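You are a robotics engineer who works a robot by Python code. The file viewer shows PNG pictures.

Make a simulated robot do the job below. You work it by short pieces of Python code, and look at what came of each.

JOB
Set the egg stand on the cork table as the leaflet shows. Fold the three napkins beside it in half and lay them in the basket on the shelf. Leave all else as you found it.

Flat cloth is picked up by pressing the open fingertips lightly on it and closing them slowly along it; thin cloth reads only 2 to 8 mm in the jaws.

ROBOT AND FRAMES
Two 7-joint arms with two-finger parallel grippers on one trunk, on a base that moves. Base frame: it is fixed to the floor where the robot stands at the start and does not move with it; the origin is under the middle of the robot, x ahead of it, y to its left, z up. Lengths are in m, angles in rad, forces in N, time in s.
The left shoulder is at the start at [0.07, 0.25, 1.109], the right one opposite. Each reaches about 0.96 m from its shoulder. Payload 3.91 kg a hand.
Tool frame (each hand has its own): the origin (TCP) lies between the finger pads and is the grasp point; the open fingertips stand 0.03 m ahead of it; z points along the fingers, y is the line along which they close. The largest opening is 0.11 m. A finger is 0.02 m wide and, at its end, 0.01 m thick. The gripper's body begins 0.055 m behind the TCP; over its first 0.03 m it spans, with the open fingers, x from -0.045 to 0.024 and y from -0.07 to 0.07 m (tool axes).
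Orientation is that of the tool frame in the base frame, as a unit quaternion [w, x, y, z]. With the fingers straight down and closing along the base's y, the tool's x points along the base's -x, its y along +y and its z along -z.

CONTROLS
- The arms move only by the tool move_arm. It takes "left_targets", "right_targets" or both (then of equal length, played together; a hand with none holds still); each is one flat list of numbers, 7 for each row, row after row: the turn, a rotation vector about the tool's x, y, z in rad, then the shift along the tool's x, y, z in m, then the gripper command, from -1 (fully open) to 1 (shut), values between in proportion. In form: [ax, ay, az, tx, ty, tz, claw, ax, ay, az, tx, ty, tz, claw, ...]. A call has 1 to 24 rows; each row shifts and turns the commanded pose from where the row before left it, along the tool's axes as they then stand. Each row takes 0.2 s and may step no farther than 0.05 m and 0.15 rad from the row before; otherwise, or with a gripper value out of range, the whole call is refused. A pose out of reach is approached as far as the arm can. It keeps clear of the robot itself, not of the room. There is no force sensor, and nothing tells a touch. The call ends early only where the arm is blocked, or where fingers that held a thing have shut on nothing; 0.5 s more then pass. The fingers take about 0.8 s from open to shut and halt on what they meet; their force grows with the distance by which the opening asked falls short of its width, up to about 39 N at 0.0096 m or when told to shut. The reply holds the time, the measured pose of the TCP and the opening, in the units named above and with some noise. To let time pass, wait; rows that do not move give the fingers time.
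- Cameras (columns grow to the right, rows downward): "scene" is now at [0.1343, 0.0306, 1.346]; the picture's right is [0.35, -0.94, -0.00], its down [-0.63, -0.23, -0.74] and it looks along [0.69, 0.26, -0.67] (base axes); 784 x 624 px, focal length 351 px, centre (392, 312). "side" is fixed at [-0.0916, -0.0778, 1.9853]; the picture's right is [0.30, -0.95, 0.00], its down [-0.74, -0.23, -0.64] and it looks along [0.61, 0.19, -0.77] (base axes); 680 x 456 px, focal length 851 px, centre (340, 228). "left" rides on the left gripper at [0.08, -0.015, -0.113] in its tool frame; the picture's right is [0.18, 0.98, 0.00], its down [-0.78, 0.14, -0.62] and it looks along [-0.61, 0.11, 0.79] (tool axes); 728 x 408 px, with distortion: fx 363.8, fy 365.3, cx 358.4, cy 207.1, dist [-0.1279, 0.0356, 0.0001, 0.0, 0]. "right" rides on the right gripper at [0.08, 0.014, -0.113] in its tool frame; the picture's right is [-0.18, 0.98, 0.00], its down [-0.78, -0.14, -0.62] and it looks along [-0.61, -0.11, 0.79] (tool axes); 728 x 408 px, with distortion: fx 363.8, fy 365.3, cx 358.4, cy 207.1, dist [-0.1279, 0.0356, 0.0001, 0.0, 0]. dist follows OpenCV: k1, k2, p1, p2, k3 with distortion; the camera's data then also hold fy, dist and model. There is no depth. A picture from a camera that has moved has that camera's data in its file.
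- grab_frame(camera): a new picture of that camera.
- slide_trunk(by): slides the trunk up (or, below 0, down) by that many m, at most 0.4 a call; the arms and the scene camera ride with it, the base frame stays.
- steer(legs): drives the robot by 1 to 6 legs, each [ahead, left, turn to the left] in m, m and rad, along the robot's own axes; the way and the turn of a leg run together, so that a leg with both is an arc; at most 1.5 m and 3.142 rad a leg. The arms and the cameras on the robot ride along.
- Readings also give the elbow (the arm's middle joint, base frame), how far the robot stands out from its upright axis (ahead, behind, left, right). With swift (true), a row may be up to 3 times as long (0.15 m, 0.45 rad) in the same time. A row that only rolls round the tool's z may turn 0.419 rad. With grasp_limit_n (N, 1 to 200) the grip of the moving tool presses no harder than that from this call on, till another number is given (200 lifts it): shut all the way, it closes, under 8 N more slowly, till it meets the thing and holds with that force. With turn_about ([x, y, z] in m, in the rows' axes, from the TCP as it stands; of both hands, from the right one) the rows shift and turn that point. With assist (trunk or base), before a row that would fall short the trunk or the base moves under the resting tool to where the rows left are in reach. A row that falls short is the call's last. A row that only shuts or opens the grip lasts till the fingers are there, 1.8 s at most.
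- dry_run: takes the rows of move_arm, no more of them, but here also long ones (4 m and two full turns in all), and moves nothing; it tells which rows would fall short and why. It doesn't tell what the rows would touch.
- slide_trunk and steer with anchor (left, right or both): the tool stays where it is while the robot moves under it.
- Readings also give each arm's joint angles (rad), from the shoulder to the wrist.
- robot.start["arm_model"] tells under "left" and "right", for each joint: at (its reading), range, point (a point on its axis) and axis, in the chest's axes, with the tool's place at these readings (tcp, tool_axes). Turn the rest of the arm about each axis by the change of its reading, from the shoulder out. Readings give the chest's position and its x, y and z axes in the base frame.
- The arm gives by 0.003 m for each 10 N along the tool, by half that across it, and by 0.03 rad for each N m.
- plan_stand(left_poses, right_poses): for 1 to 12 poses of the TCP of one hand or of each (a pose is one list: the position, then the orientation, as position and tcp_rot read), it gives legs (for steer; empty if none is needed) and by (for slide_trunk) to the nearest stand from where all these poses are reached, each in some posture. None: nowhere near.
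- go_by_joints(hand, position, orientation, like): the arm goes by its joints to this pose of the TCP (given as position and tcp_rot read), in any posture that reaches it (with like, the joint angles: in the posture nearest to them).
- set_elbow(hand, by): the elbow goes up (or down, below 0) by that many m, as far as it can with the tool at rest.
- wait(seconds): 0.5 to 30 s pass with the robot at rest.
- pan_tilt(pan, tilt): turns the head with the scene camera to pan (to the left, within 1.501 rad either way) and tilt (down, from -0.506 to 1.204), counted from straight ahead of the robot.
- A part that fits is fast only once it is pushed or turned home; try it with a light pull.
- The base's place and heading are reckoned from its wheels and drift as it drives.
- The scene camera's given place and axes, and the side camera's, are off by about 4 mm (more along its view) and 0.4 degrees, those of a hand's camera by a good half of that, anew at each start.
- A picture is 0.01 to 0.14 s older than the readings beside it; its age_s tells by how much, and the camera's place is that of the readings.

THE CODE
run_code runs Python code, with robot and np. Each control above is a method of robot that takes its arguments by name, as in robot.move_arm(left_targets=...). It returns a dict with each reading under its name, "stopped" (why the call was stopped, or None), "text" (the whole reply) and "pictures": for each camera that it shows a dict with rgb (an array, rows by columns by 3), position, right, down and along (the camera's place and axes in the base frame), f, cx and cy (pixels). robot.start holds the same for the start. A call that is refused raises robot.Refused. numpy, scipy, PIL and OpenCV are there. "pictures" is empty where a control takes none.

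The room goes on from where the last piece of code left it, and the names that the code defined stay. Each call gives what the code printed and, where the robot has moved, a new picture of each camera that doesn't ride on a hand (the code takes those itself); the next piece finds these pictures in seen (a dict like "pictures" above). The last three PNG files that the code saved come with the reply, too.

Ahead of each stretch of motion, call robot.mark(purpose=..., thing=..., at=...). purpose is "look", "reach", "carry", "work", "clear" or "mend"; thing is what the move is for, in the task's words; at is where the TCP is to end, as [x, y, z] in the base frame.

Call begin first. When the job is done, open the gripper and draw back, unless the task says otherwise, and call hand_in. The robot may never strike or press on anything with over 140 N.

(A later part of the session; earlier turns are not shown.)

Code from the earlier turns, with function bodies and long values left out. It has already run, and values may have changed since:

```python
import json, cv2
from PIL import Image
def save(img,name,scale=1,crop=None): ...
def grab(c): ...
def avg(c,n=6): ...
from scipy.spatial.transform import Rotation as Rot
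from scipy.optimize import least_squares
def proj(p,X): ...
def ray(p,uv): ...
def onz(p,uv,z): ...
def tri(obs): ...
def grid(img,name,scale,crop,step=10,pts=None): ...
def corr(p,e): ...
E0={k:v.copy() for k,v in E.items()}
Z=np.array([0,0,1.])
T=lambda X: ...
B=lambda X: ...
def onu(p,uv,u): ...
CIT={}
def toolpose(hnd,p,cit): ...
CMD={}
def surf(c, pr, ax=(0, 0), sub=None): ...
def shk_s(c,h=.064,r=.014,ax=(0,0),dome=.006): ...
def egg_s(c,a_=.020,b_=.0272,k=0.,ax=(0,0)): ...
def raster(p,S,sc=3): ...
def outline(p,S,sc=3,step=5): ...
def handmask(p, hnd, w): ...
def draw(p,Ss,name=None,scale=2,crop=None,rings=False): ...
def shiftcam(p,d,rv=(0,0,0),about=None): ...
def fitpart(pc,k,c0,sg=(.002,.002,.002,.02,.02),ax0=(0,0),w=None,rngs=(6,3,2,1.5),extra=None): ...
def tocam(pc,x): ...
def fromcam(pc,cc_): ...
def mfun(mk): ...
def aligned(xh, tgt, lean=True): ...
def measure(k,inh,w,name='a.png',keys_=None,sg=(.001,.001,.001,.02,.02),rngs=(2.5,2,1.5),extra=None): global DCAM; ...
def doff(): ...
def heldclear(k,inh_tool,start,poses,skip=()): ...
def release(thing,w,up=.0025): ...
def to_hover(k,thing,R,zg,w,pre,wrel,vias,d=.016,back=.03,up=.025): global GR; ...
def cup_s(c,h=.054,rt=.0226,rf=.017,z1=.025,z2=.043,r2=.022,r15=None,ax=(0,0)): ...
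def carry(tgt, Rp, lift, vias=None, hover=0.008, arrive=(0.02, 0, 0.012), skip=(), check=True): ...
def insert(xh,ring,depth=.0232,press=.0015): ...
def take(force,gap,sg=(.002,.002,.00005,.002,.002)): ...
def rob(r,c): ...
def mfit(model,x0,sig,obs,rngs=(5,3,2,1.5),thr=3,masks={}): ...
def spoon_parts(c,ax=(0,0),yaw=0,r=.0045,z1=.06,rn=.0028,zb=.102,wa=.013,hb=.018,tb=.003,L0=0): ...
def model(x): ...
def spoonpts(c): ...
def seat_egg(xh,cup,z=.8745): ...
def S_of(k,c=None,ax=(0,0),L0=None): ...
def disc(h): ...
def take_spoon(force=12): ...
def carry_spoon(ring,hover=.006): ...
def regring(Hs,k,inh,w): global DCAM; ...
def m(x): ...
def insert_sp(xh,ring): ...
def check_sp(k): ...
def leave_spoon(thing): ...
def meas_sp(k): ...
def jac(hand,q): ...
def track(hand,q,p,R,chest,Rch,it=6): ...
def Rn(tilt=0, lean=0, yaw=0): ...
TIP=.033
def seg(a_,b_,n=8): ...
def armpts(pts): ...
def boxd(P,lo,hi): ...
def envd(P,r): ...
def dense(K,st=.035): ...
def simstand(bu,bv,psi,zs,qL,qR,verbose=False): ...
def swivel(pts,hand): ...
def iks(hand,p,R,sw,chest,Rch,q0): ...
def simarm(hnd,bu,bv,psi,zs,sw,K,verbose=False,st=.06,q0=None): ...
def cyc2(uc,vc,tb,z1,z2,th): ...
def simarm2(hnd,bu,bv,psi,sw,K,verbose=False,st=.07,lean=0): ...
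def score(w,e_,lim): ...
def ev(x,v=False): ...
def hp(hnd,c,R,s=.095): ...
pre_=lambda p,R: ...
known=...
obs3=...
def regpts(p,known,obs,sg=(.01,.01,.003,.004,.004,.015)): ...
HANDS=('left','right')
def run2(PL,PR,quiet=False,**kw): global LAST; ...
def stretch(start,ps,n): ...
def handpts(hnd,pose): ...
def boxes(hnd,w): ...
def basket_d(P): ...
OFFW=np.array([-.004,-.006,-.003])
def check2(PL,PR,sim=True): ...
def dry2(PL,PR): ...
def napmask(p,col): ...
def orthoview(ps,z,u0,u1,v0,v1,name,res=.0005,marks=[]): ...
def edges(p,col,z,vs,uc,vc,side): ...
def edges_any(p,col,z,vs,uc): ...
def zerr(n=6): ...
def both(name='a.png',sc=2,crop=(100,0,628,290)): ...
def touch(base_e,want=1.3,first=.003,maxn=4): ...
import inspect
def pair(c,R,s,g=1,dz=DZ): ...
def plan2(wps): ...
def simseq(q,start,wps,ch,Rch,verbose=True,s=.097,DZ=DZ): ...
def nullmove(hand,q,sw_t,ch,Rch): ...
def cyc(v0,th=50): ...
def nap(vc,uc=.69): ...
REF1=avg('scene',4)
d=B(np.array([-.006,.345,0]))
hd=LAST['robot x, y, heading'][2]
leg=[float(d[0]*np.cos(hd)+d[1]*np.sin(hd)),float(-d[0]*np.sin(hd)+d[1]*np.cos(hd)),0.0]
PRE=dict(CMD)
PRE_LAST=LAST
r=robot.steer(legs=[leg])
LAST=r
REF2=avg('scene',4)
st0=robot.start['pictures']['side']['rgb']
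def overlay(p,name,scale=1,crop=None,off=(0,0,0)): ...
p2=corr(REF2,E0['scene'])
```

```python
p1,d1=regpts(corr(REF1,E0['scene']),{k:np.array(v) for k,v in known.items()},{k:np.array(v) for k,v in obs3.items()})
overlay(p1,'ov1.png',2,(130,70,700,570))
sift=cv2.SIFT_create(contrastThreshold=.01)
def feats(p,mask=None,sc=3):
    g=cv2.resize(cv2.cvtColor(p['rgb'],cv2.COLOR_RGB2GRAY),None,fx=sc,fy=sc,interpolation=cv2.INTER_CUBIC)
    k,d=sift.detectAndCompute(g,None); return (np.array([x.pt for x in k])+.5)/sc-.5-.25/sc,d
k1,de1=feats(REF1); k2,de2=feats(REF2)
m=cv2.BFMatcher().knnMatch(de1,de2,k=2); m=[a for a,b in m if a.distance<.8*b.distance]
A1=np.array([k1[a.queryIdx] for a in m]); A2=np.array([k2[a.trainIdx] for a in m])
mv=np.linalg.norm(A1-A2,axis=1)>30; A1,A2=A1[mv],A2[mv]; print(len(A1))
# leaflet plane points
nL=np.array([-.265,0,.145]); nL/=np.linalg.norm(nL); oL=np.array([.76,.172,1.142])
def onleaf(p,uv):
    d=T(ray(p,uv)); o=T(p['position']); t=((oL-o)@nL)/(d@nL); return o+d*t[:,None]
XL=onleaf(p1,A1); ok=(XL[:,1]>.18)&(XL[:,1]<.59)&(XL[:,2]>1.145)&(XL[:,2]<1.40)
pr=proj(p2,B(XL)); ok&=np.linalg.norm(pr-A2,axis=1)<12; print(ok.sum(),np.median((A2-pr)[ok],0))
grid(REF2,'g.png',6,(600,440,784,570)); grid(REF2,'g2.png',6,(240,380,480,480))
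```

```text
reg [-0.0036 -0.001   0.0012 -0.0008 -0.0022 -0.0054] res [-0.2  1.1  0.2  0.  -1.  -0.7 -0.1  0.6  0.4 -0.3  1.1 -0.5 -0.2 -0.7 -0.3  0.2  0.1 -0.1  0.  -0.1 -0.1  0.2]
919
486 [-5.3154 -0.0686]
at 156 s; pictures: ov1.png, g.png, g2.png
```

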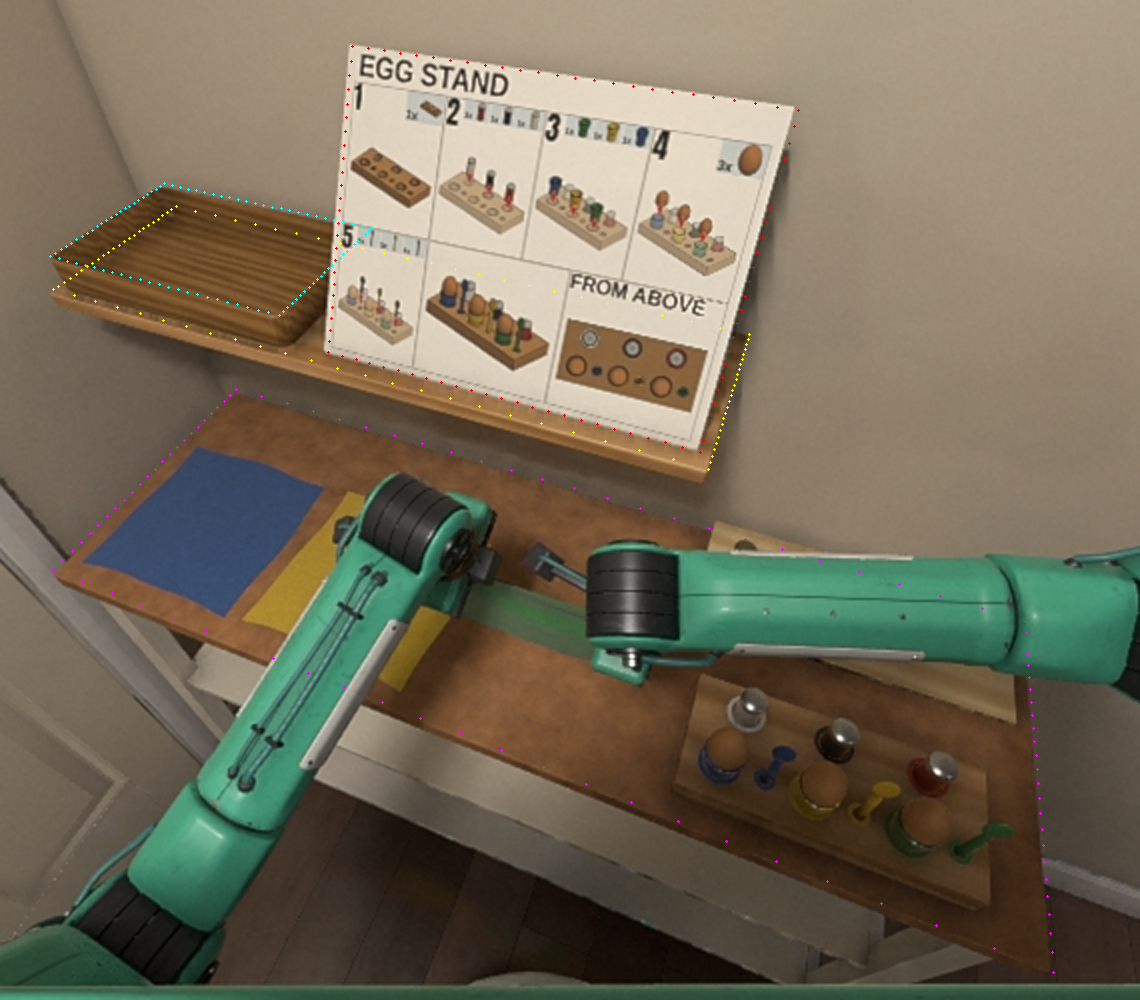

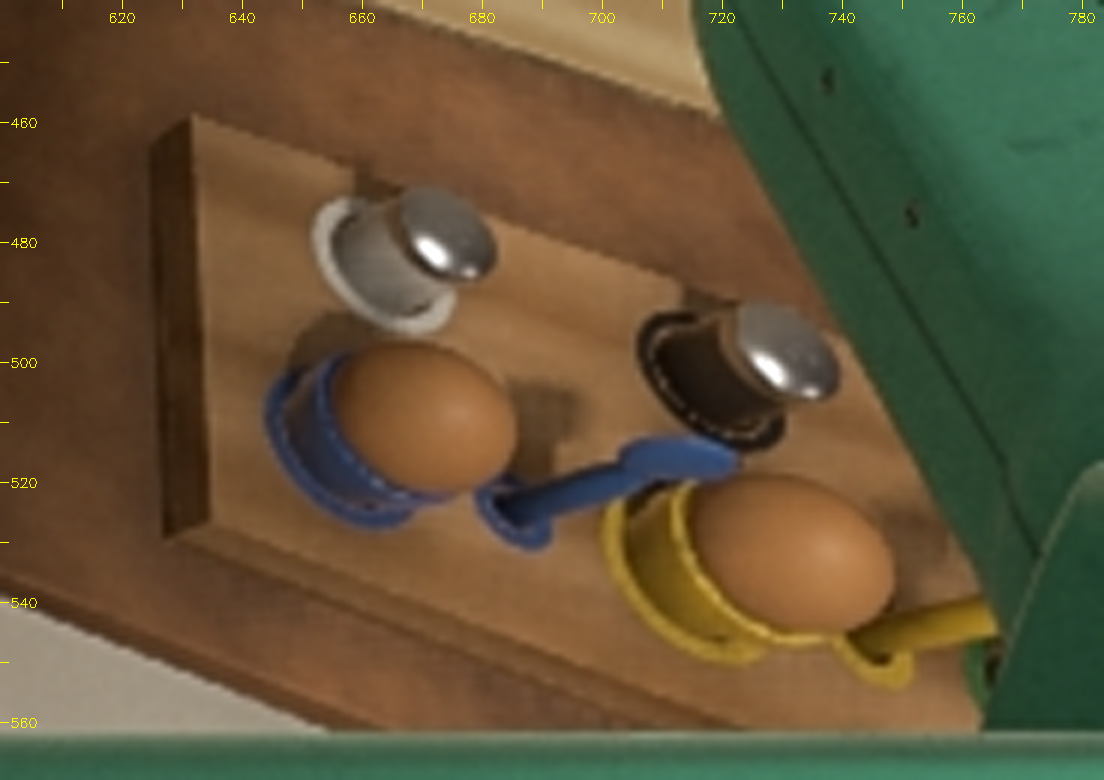

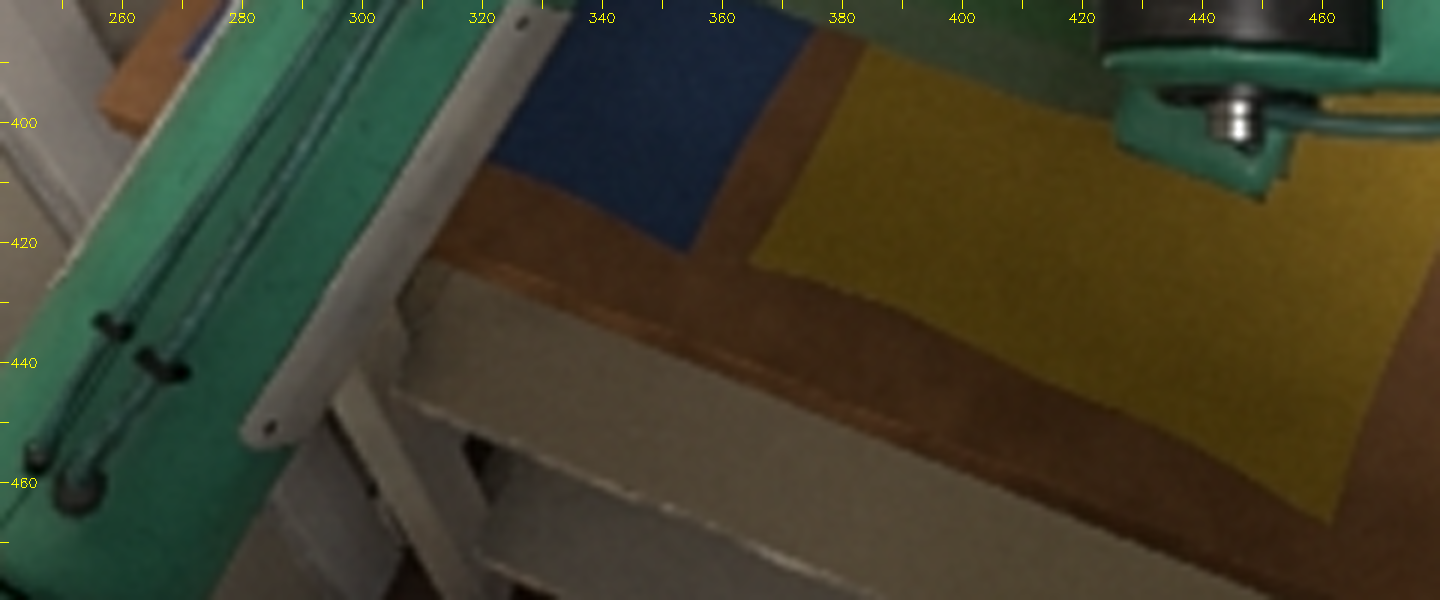

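```python
tp={'yFR':((329.3,415.2),(461.4,466.9),.796),'yFL':((250.9,380.0),(364.4,423.4),.796),'bFR':((241.5,377.3),(354.6,421.8),.796),'tFL':((158,356.3),(256.3,397.1),.795),'cFL':((467.3,461.1),(634.75,526.4),.829),'cBL':((480.25,407.75),(631.6,458.75),.829)}
XT={k:onz(p1,np.array([v[0]]),v[2]) for k,v in tp.items()}; print({k:T(v) for k,v in XT.items()})
sel=np.where(ok)[0]
sg=np.array([.015,.015,.002,.003,.003,.03])
def res(y):
    q=shiftcam(p2,y[:3]*sg[:3],y[3:6]*sg[3:]); 
    d=T(ray(p1,A1[sel])); o=T(p1['position']); n=nL+np.array([0,y[7]*.02,0])+np.array([.48,0,.877])*y[8]*.03; t=((oL+nL*y[6]*.005-o)@n)/(d@n); X=o+d*t[:,None]
    return np.r_[((proj(q,B(X))-A2[sel])/3.).ravel(),np.concatenate([(proj(q,XT[k])[0]-tp[k][1])/.7 for k in tp]),y]
s_=least_squares(res,np.zeros(9),loss='soft_l1'); d2=s_.x[:6]*sg; print(d2,s_.x[6:],np.round(s_.fun[-21:-9]*.7,1),np.median(np.abs(s_.fun[:-21]))*3)
p2r=shiftcam(p2,d2[:3],d2[3:]); overlay(p2r,'ov.png',2,(200,100,784,500))
def told2true(X):   # table axes
    c=T(p2['position']); return Rot.from_rotvec([0,0,d2[5]]).apply(np.array(X,float)-c)+c+np.array([d2[0],d2[1],0])
for X in ((.85,.806,1.16),(.69,.57,.8),(.69,.9,.8),(.65,.2,1.2),(.3,.9,1.05)): print(X,told2true(X)-X)
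```

```text
{'yFR': array([0.5558, 0.447 , 0.796 ]), 'yFL': array([0.5666, 0.694 , 0.796 ]), 'bFR': array([0.564 , 0.7232, 0.796 ]), 'tFL': array([0.5326, 0.9906, 0.795 ]), 'cFL': array([0.5618, 0.098 , 0.829 ]), 'cBL': array([0.6988, 0.0988, 0.829 ])}
[-0.0003  0.0008  0.0014 -0.0027 -0.0013 -0.0116] [ 0.4593 -0.1408  0.529 ] [-0.4  0.1  0.4  1.2 -0.9 -0.4  0.3 -0.7  0.7 -0.6 -0.1  1. ] 0.19547069777878792
(0.85, 0.806, 1.16) [ 0.0033 -0.0062  0.    ]
(0.69, 0.57, 0.8) [ 0.0005 -0.0043  0.    ]
(0.69, 0.9, 0.8) [ 0.0044 -0.0043  0.    ]
(0.65, 0.2, 1.2) [-0.0038 -0.0038  0.    ]
(0.3, 0.9, 1.05) [0.0044 0.0002 0.    ]
at 156 s; pictures: ov.png
```

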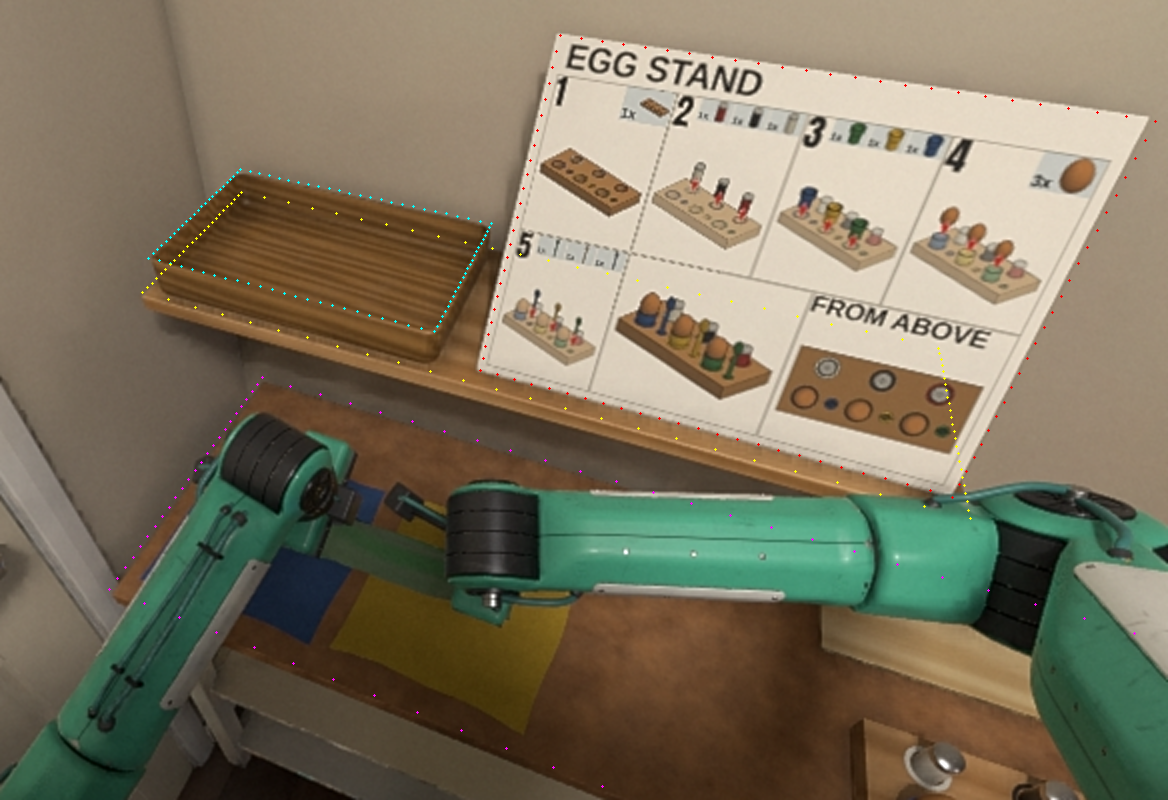

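```python
OFFW=np.array([.003,-.005,0.])
# room corner
for uv in ((286,110),(296,165),(303,199),(321,285)):
    print(uv,T(onu(p2r,np.array([uv]),.972)))
f4=lambda x,y:((x+.5)/4-.5+260,(y+.5)/4-.5+170); f3=lambda x,y:((x+.5)/3-.5+140,(y+.5)/3-.5+80)
for n_,a,b in (('rimFL',f3(48,358),f4(63,235)),('rimBL',f3(207,251),f4(238,68)),('rimFR',f3(378,447),f4(628,383)),('shelfFL',f3(46,410),f4(43,313)),('glint',f3(224,290),f4(250,123)),('botFR',f3(398,489),f4(622,445))):
    X,e=tri([(p1,np.array(a)),(p2r,np.array(b))]); print(n_,T(X),e)
for uv in (f4(150,143),f4(480,119),f4(700,166),f4(738,178),f4(690,280),f4(350,318),f4(550,370),f4(120,252)): print(T(onz(p2r,np.array([uv]),1.182)))
grid(REF2,'g.png',3,(0,0,400,520),step=20); grid(REF1,'g2.png',3,(0,0,400,520),step=20)
```

```text
(286, 110) [1.1501 0.8388 1.3387]
(296, 165) [1.1509 0.8431 1.21  ]
(303, 199) [1.151  0.8436 1.1139]
(321, 285) [1.1511 0.8443 0.7836]
rimFL [0.7515 0.9666 1.1816] [array([ 0.1, -0.7]), array([-0.1,  0.8])]
rimBL [0.9306 0.9579 1.1894] [array([ 0. , -0.2]), array([-0. ,  0.2])]
rimFR [0.7403 0.6405 1.1897] [array([ 0.2, -1.1]), array([-0.3,  1.2])]
shelfFL [0.7354 0.9815 1.138 ] [array([ 0. , -0.1]), array([-0. ,  0.1])]
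glint [0.9294 0.9549 1.1534] [array([ 0. , -0.1]), array([-0. ,  0.1])]
botFR [0.748  0.6432 1.1438] [array([ 0. , -0.1]), array([-0. ,  0.2])]
[0.8492 0.9719 1.182 ]
[0.9441 0.8025 1.182 ]
[0.9447 0.6658 1.182 ]
[0.941  0.6422 1.182 ]
[0.841  0.6396 1.182 ]
[0.7472 0.7913 1.182 ]
[0.7472 0.6822 1.182 ]
[0.752  0.9305 1.182 ]
at 156 s; pictures: g.png, g2.png
```

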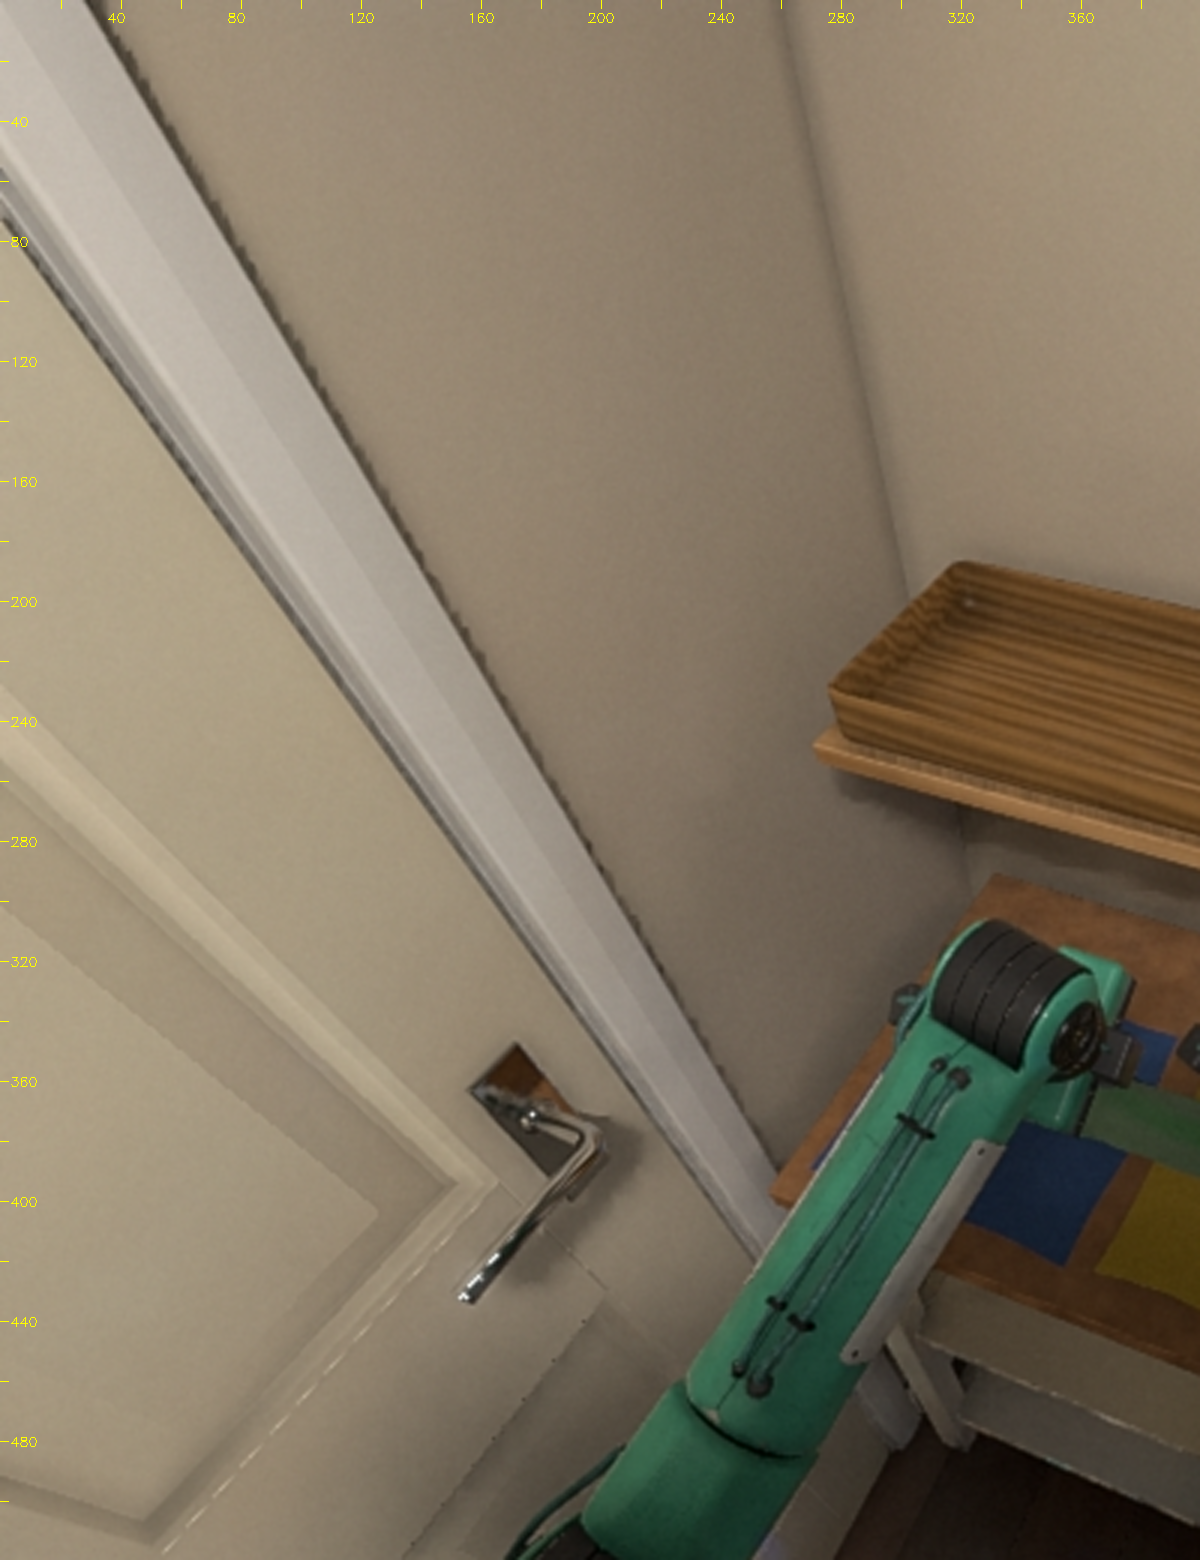

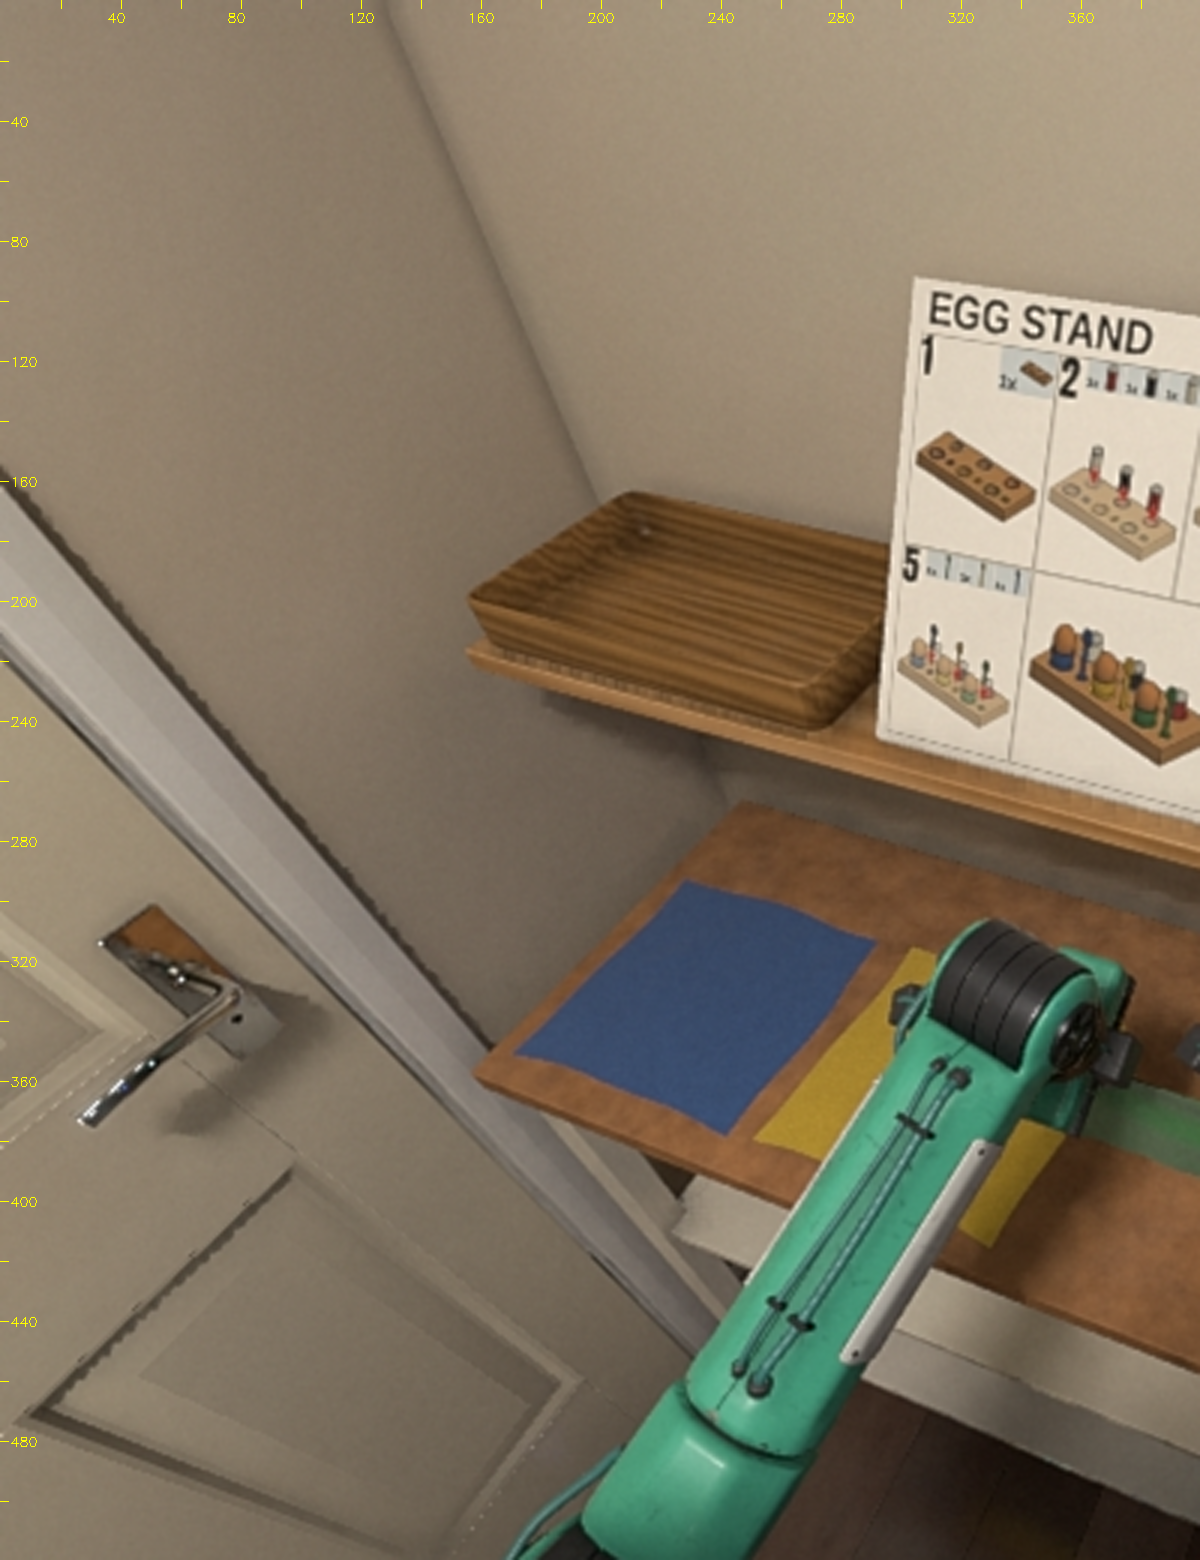

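```python
g3=lambda x,y:((x+.5)/3-.5,(y+.5)/3-.5)
def vline(o1,o2):
    A=[];b=[]
    for p,obs in ((p1,o1),(p2r,o2)):
        for x in obs:
            d=T(ray(p,np.array([g3(*x)]))[0])[:2]; d/=np.linalg.norm(d); n=np.array([-d[1],d[0]]); A.append(n); b.append(n@T(p['position'])[:2])
    s=np.linalg.lstsq(np.array(A),np.array(b),rcond=None)[0]; return s,np.round((np.array(A)@s-b)*1000,1)
print('corner',vline([(385,0),(480,220),(600,495),(725,800)],[(780,0),(835,260),(908,590),(970,880)]))
print('frame far',vline([(0,467),(250,755),(490,1045)],[(97,0),(400,540),(778,1170)]))
print('frame near',vline([(0,635),(300,925),(650,1290)],[(0,150),(400,730),(760,1245)]))
print('door edge',vline([(0,657),(300,948),(690,1350)],[(0,213),(400,752),(750,1262)]))
for n_,a,b in (('plate top',(154,904),(518,1042)),('plate L',(100,942),(467,1088)),('lever end',(86,1122),(466,1300)),('lever bend',(232,995),(592,1138))):
    X,e=tri([(p1,np.array(g3(*a))),(p2r,np.array(g3(*b)))]); print(n_,T(X),e)
```

```text
corner (array([0.9652, 1.0411]), array([-0.7,  0.1,  2.6, -2. , -1.1, -1.4,  0.8,  1.6]))
frame far (array([0.5764, 1.0427]), array([-1.3,  1.9, -0.4,  0.9, -3.3,  2.1]))
frame near (array([0.5244, 1.0501]), array([-9. ,  1.9,  8.3, -2. , -1.7,  2.5]))
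door edge (array([0.5138, 1.0543]), array([-6. ,  1.8,  4.8, -2.2,  3.6, -2.1]))
plate top [0.4649 1.0407 1.0772] [array([ 0.5, -0.7]), array([-0.5,  0.8])]
plate L [0.4274 1.0494 1.0716] [array([ 0.6, -0.8]), array([-0.6,  0.9])]
lever end [0.3308 0.993  1.0091] [array([ 0.5, -0.5]), array([-0.5,  0.7])]
lever bend [0.4465 0.9985 1.0119] [array([ 0.6, -0.7]), array([-0.5,  0.9])]
at 156 s; pictures: none, as the robot has not moved
```

```python
def envd(P,r):
    d={'Lwall':1.041-P[:,1],'frame':boxd(P,(.51,1.022,0),(.59,1.1,2.1)),'handle':boxd(P,(.32,.982,.99),(.46,1.1,1.03)),'back':.965-P[:,0],'shelf':boxd(P,(.738,.16,1.12),(.97,.985,1.138)),'stand':boxd(P,(.56,-.23,.79),(.71,.1,.926)),'table':boxd(P,(.533,-.3,.76),(.96,.992,.795))}
    d['leaf']=np.min([boxd(P,(.757+.143*t,.172,1.14+.265*t),(.765+.143*t,.6,1.145+.265*t)) for t in np.linspace(0,1,14)],0)
    return {k:float((v-r).min()) for k,v in d.items()}
def basket_d(P):
    return np.min([boxd(P,(.745,.64,1.137),(.753,.97,1.186)),boxd(P,(.937,.64,1.137),(.945,.97,1.186)),boxd(P,(.745,.64,1.137),(.945,.648,1.186)),boxd(P,(.745,.962,1.137),(.945,.97,1.186))],0)
s=.0971
print(np.linalg.norm(CMD['left'][0]-CMD['right'][0]))
PL,PR=plan2([(pair((.675,.70,1.16),Rn(45),s),.04,.05),(pair((.712,.765,1.33),Rn(53),s),.04,.04),(pair((.82,.795,1.33),Rn(50),s),.035,.04),(pair((.90,.80,1.315),Rn(45),s),.025,.02)])
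print([round(float(np.linalg.norm(a[0]-b[0])),4) for a,b in zip(PL,PR)])
check2(PL,PR); dry2(PL,PR)
for a,b in zip(PL,PR): print(T((a[0]+b[0])/2+a[1][:,2]*TIP))
```

```text
0.19432268146235934
[0.1943, 0.1943, 0.1943, 0.1943, 0.1943, 0.1943, 0.1943, 0.1943, 0.1943, 0.1943, 0.1943, 0.1943, 0.1943, 0.1944, 0.1944, 0.1944, 0.1944]
17 rows; clear mm {'hands': 30, 'lH-Lwall': 31, 'lH-frame': 36, 'lH-back': 55, 'lH-shelf': 56, 'lH-basket': 55, 'rH-back': 55, 'rH-shelf': 57, 'rH-leaf': 56, 'rA-shelf': 58} err 0.0 limits {'left': (6, 0.31), 'right': (6, 0.04)}
every row is in reach
[0.645  0.6353 0.9935]
[0.6519 0.6498 1.0306]
[0.6587 0.6643 1.0679]
[0.6654 0.6789 1.1054]
[0.6724 0.6933 1.1429]
[0.6796 0.7076 1.18  ]
[0.6874 0.7216 1.2165]
[0.6953 0.7356 1.2531]
[0.7033 0.7496 1.2897]
[0.7205 0.7645 1.3216]
[0.7507 0.7757 1.33  ]
[0.7834 0.7848 1.33  ]
[0.8164 0.7923 1.3286]
[0.8411 0.7959 1.3257]
[0.8647 0.7978 1.3216]
[0.8882 0.7993 1.3172]
[0.9   0.8   1.315]
at 156 s; pictures: scene, side
```

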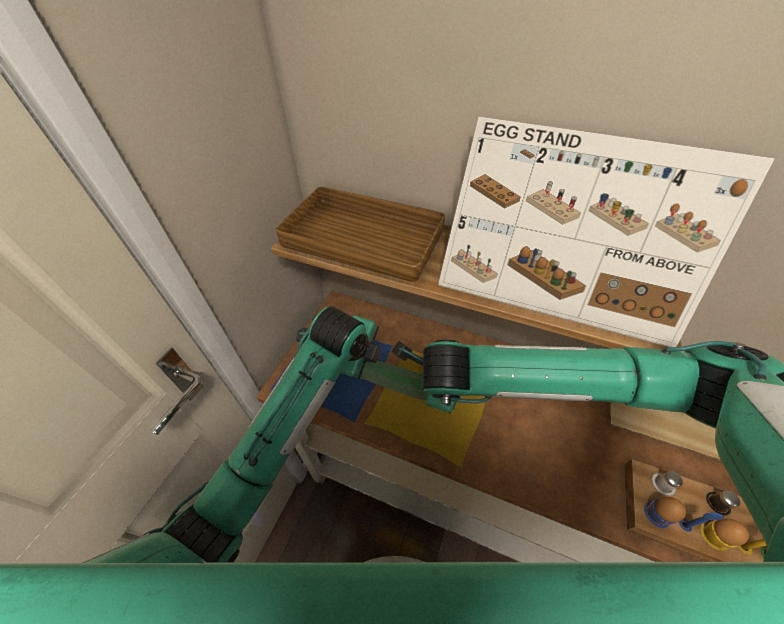

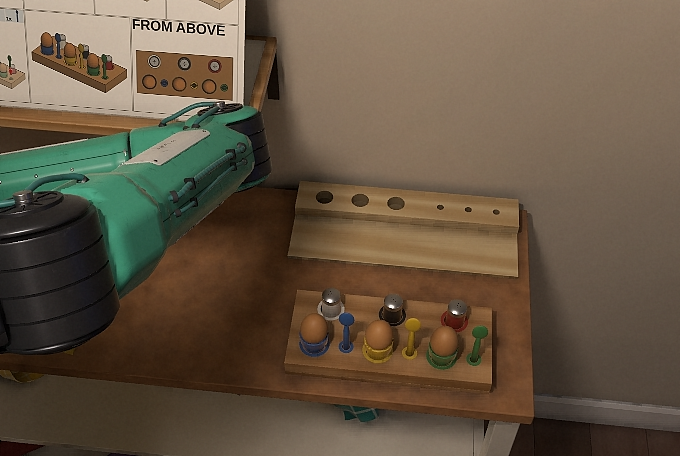

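```python
YL0=avg('left',3); YR0=avg('right',3)
robot.mark(purpose='carry',thing='green napkin',at=[float(x) for x in PR[-1][0]])
r=run2(PL,PR)
both('now.png',sc=1.5,crop=(0,0,728,408))
p=avg('scene',3); save(p,'sc.png',4,(260,100,500,320))
```

```text
17 rows t= 160.5 stop= None
  l pos=[0.8782 0.8958 1.3346] err=[ 1.6 -1.3  0.3] rot=[ 0.003 -0.     0.001] gap=0.0017 elbow=[0.43 0.86 1.26] q=[ 1.15  0.07 -0.3   1.14  0.44 -1.44 -1.63]
  r pos=[0.8774 0.7023 1.3425] err=[ 0.7 -0.6  0.2] rot=[-0.002 -0.003 -0.003] gap=0.002 elbow=[0.67 0.34 1.5 ] q=[ 1.82  0.18 -1.77  1.26 -2.09  1.43 -0.05]
at 161 s; pictures: scene, side, now.png, sc.png
```

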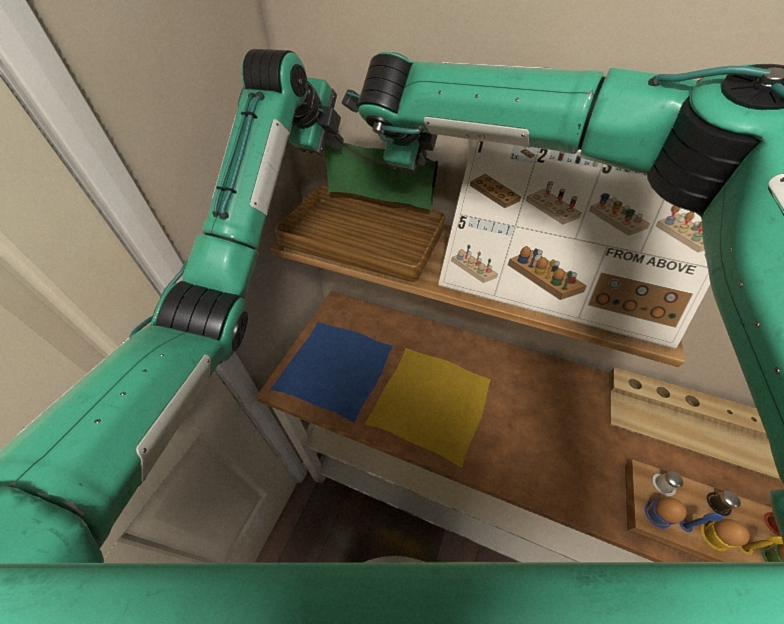

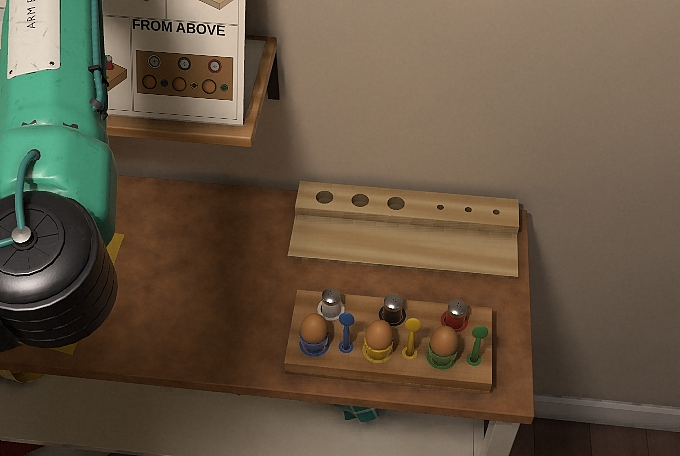

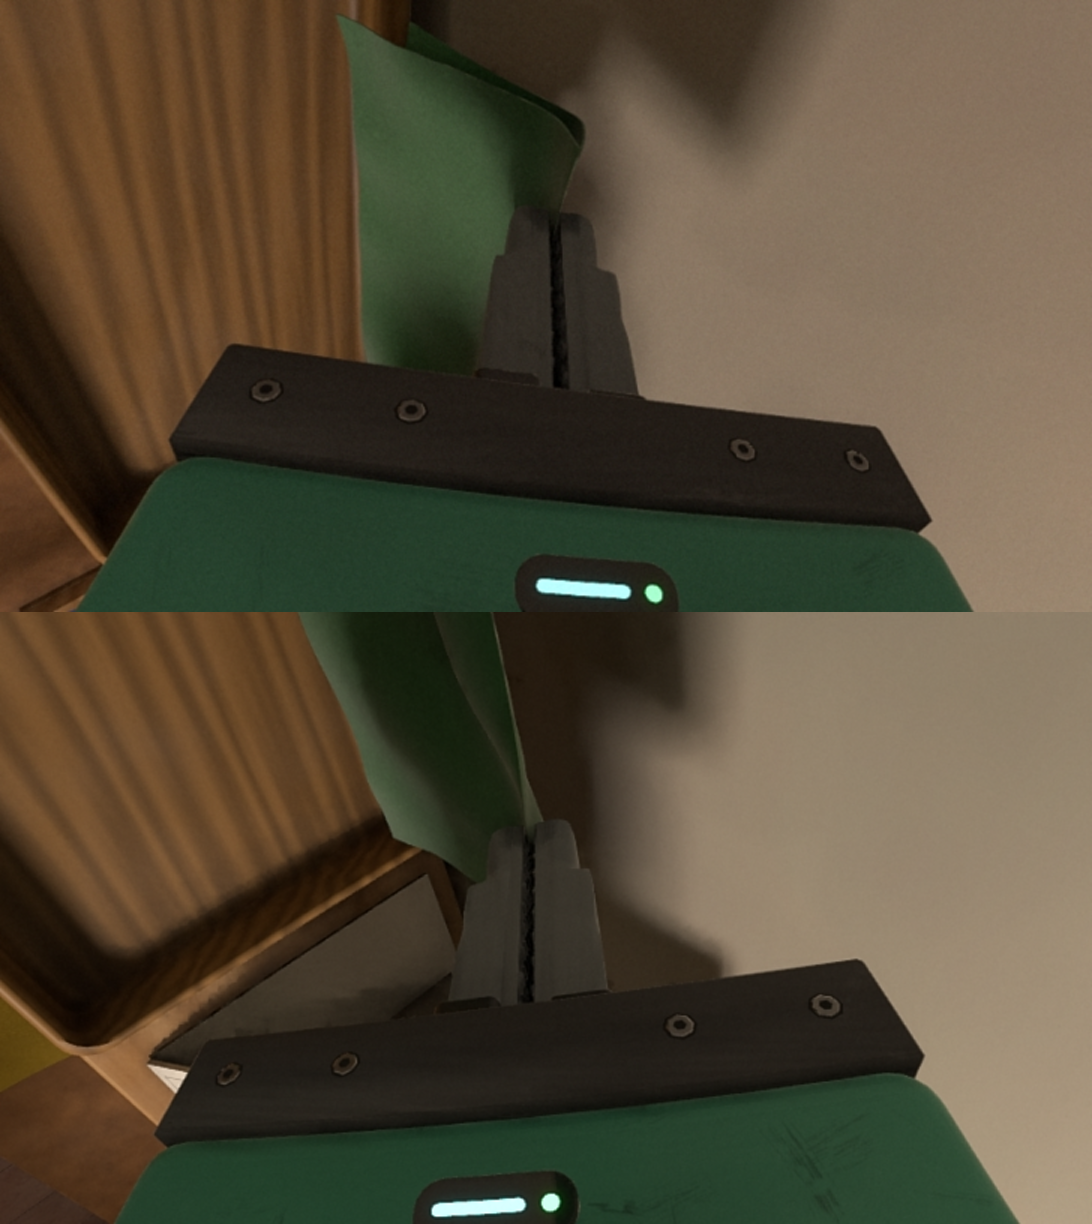

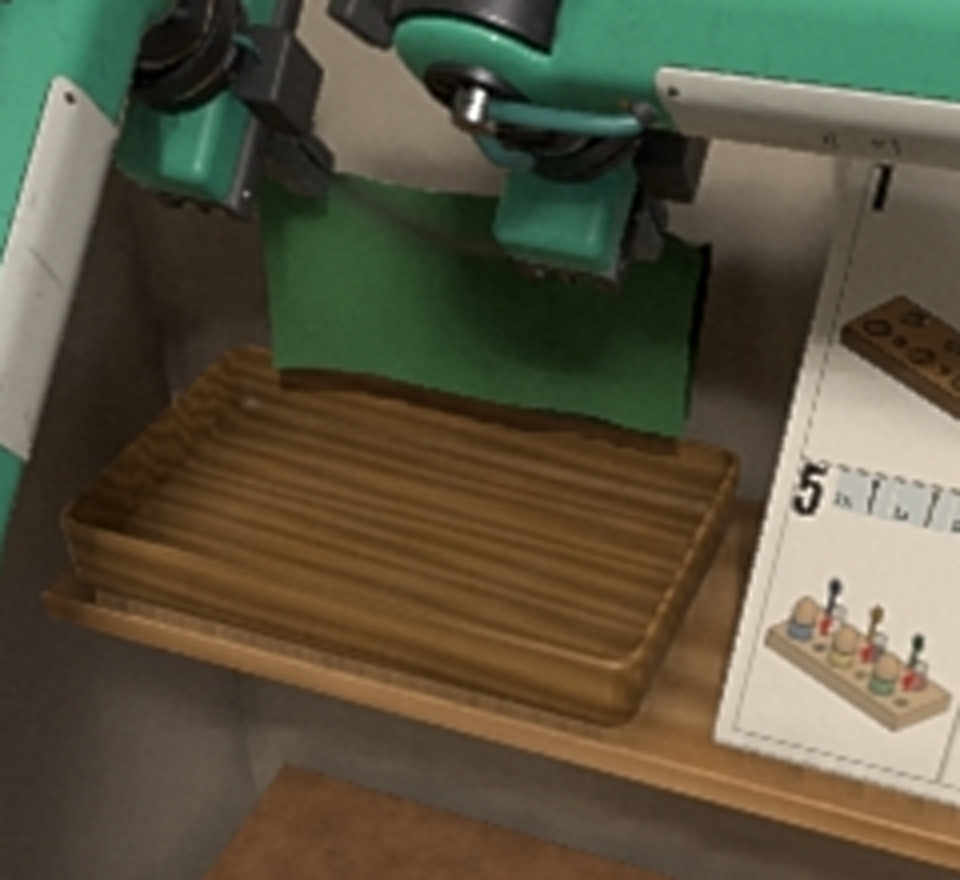

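```python
GL1=avg('left',3); GR1=avg('right',3); GS1=avg('scene',4)
h15=lambda x,y:np.array([(x+.5)/1.5-.5,(y+.5)/1.5-.5]); s4=lambda x,y:np.array([(x+.5)/4-.5+260,(y+.5)/4-.5+100])
gs=corr(GS1,E0['scene']); gl=corr(GL1,E0['left']); gr=corr(GR1,E0['right'])
X,e=tri([(gs,s4(277,368)),(gl,h15(337,15))]); print('near L',T(X),e); XnL=X
X,e=tri([(gs,s4(683,438)),(gr,h15(393,226))]); print('near R',T(X),e)
X,e=tri([(gs,s4(640,660)),(gr,h15(75,438))]); print('rim FR',T(X),e)
for uv in (h15(409,24),h15(585,135)):
    d=T(ray(gl,uv)[0]); o=T(gl['position']); print([np.round(o+d*(v-o[1])/d[1],4) for v in (T(XnL)[1]-.004,T(XnL)[1],T(XnL)[1]+.004)])
a=overlay(gl,None,1.5,off=-OFFW); b=overlay(gr,None,1.5,off=-OFFW); Image.fromarray(np.vstack([a,b])).save('ov.png')
print(E0)
```

```text
near L [0.8982 0.9267 1.1937] [array([-1.6,  1.5]), array([7.7, 6. ])]
near R [0.9055 0.6737 1.2076] [array([ 0.4, -0.3]), array([-1.5, -0.7])]
rim FR [0.749  0.6473 1.1823] [array([-2. ,  0.7]), array([7. , 2.3])]
[array([0.9365, 0.9227, 1.1787]), array([0.9248, 0.9267, 1.1957]), array([0.9131, 0.9307, 1.2126])]
[array([0.9103, 0.9227, 1.3075]), array([0.9007, 0.9267, 1.3146]), array([0.891 , 0.9307, 1.3217])]
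{'scene': array([-0.0036, -0.0004,  0.0015,  0.0007, -0.0014,  0.0024]), 'side': array([ 0.0018,  0.0002, -0.0037, -0.0013,  0.003 , -0.0032]), 'left': array([-0.0056, -0.0003,  0.0006,  0.0009,  0.0012, -0.0001]), 'right': array([ 0.0006, -0.0016,  0.0005,  0.0058, -0.0015, -0.0019])}
at 161 s; pictures: ov.png
```

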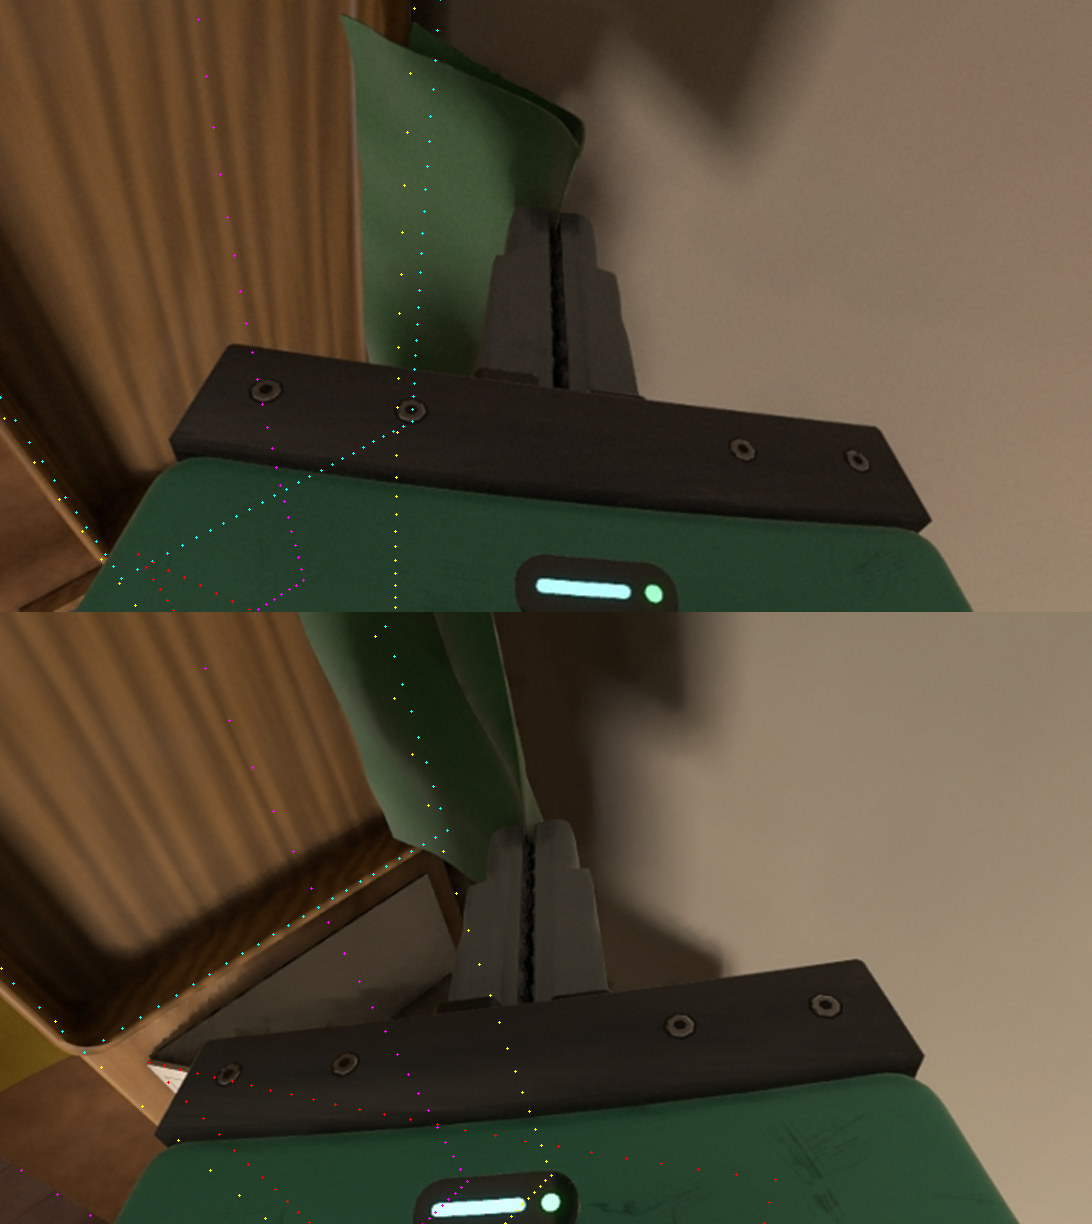

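```python
def laypath(v,dz=0,u0=.911):
    z0=1.269+dz
    a=[(pair((u0-.009,v,z0+.021),Rn(40),s),.014,.008),(pair((u0,v,z0+.002),Rn(37),s),.012,.004),(pair((u0-.022,v,z0-.012),Rn(35),s),.012,.008),(pair((u0-.045,v,z0-.031),Rn(34),s),.014,.008)]
    b=[(pair((u0-.078,v,z0-.063),Rn(31),s),.016,.01),(pair((u0-.108,v,z0-.094),Rn(27),s),.014,.008),(pair((u0-.120,v,z0-.109),Rn(25),s),.01,.005)]
    return a,b
a,b=laypath(.802)
PL,PR=plan2(a+b); check2(PL,PR); dry2(PL,PR)
PL,PR=plan2(a); check2(PL,PR)
for x,y in zip(PL,PR): print(T((x[0]+y[0])/2+x[1][:,2]*TIP))
```

```text
16 rows; clear mm {'hands': 30, 'lH-Lwall': 29, 'lH-back': 45, 'lH-shelf': 13, 'lH-basket': 10, 'rH-back': 45, 'rH-shelf': 21, 'rH-leaf': 55, 'rH-basket': 14} err 0.0003 limits {'left': (6, 0.3), 'right': (2, 0.55)}
every row is in reach
9 rows; clear mm {'hands': 30, 'lH-Lwall': 29, 'lH-back': 44, 'rH-back': 44, 'rH-leaf': 55} err 0.0002 limits {'left': (2, 0.45), 'right': (2, 0.55)}
[0.9006 0.8006 1.3081]
[0.9018 0.8016 1.2943]
[0.9054 0.802  1.2827]
[0.9098 0.802  1.2723]
[0.9013 0.802  1.2648]
[0.8916 0.802  1.2585]
[0.8813 0.802  1.2507]
[0.8711 0.802  1.2422]
[0.866 0.802 1.238]
at 161 s; pictures: scene, side
```

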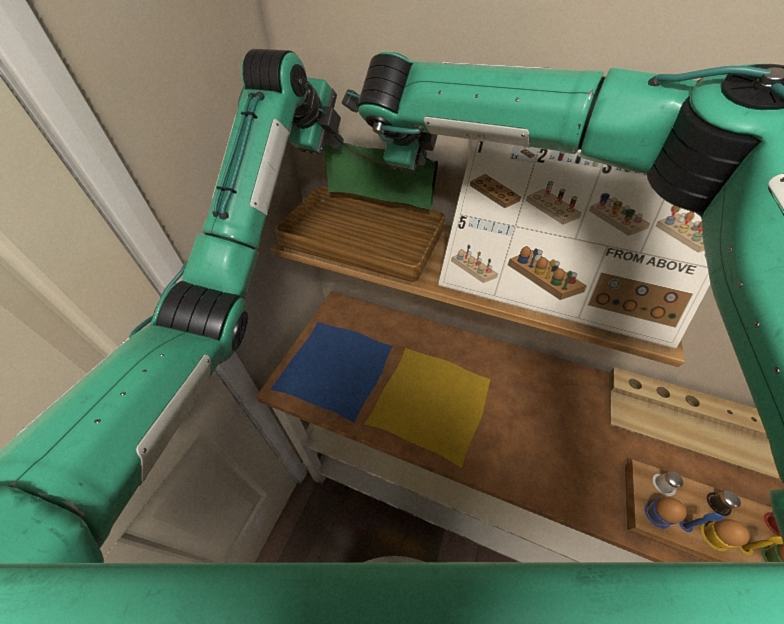

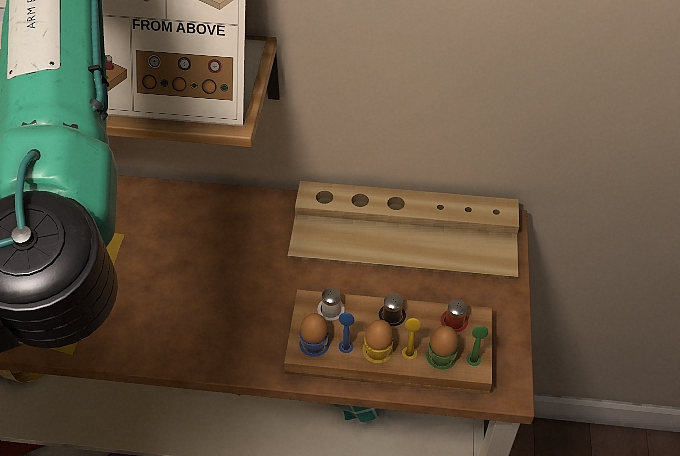

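```python
robot.mark(purpose='carry',thing='green napkin',at=[float(x) for x in b[-1][0]['right']['p']])
r=run2(PL,PR)
both('now.png',sc=1.5,crop=(0,0,728,408))
p=avg('scene',3); save(p,'sc.png',4,(260,100,500,320))
```

```text
9 rows t= 163.3 stop= None
  l pos=[0.8486 0.8978 1.2625] err=[ 1.  -1.3  1.1] rot=[ 0.     0.001 -0.001] gap=0.0017 elbow=[0.42 0.87 1.23] q=[ 1.08  0.1  -0.34  1.16  0.45 -1.56 -1.62]
  r pos=[0.8469 0.7031 1.2701] err=[-0.7 -1.8  0.7] rot=[ 0.002 -0.    -0.001] gap=0.0017 elbow=[0.67 0.34 1.46] q=[ 1.72  0.18 -1.74  1.27 -1.99  1.43 -0.04]
at 163 s; pictures: scene, side, now.png, sc.png
```

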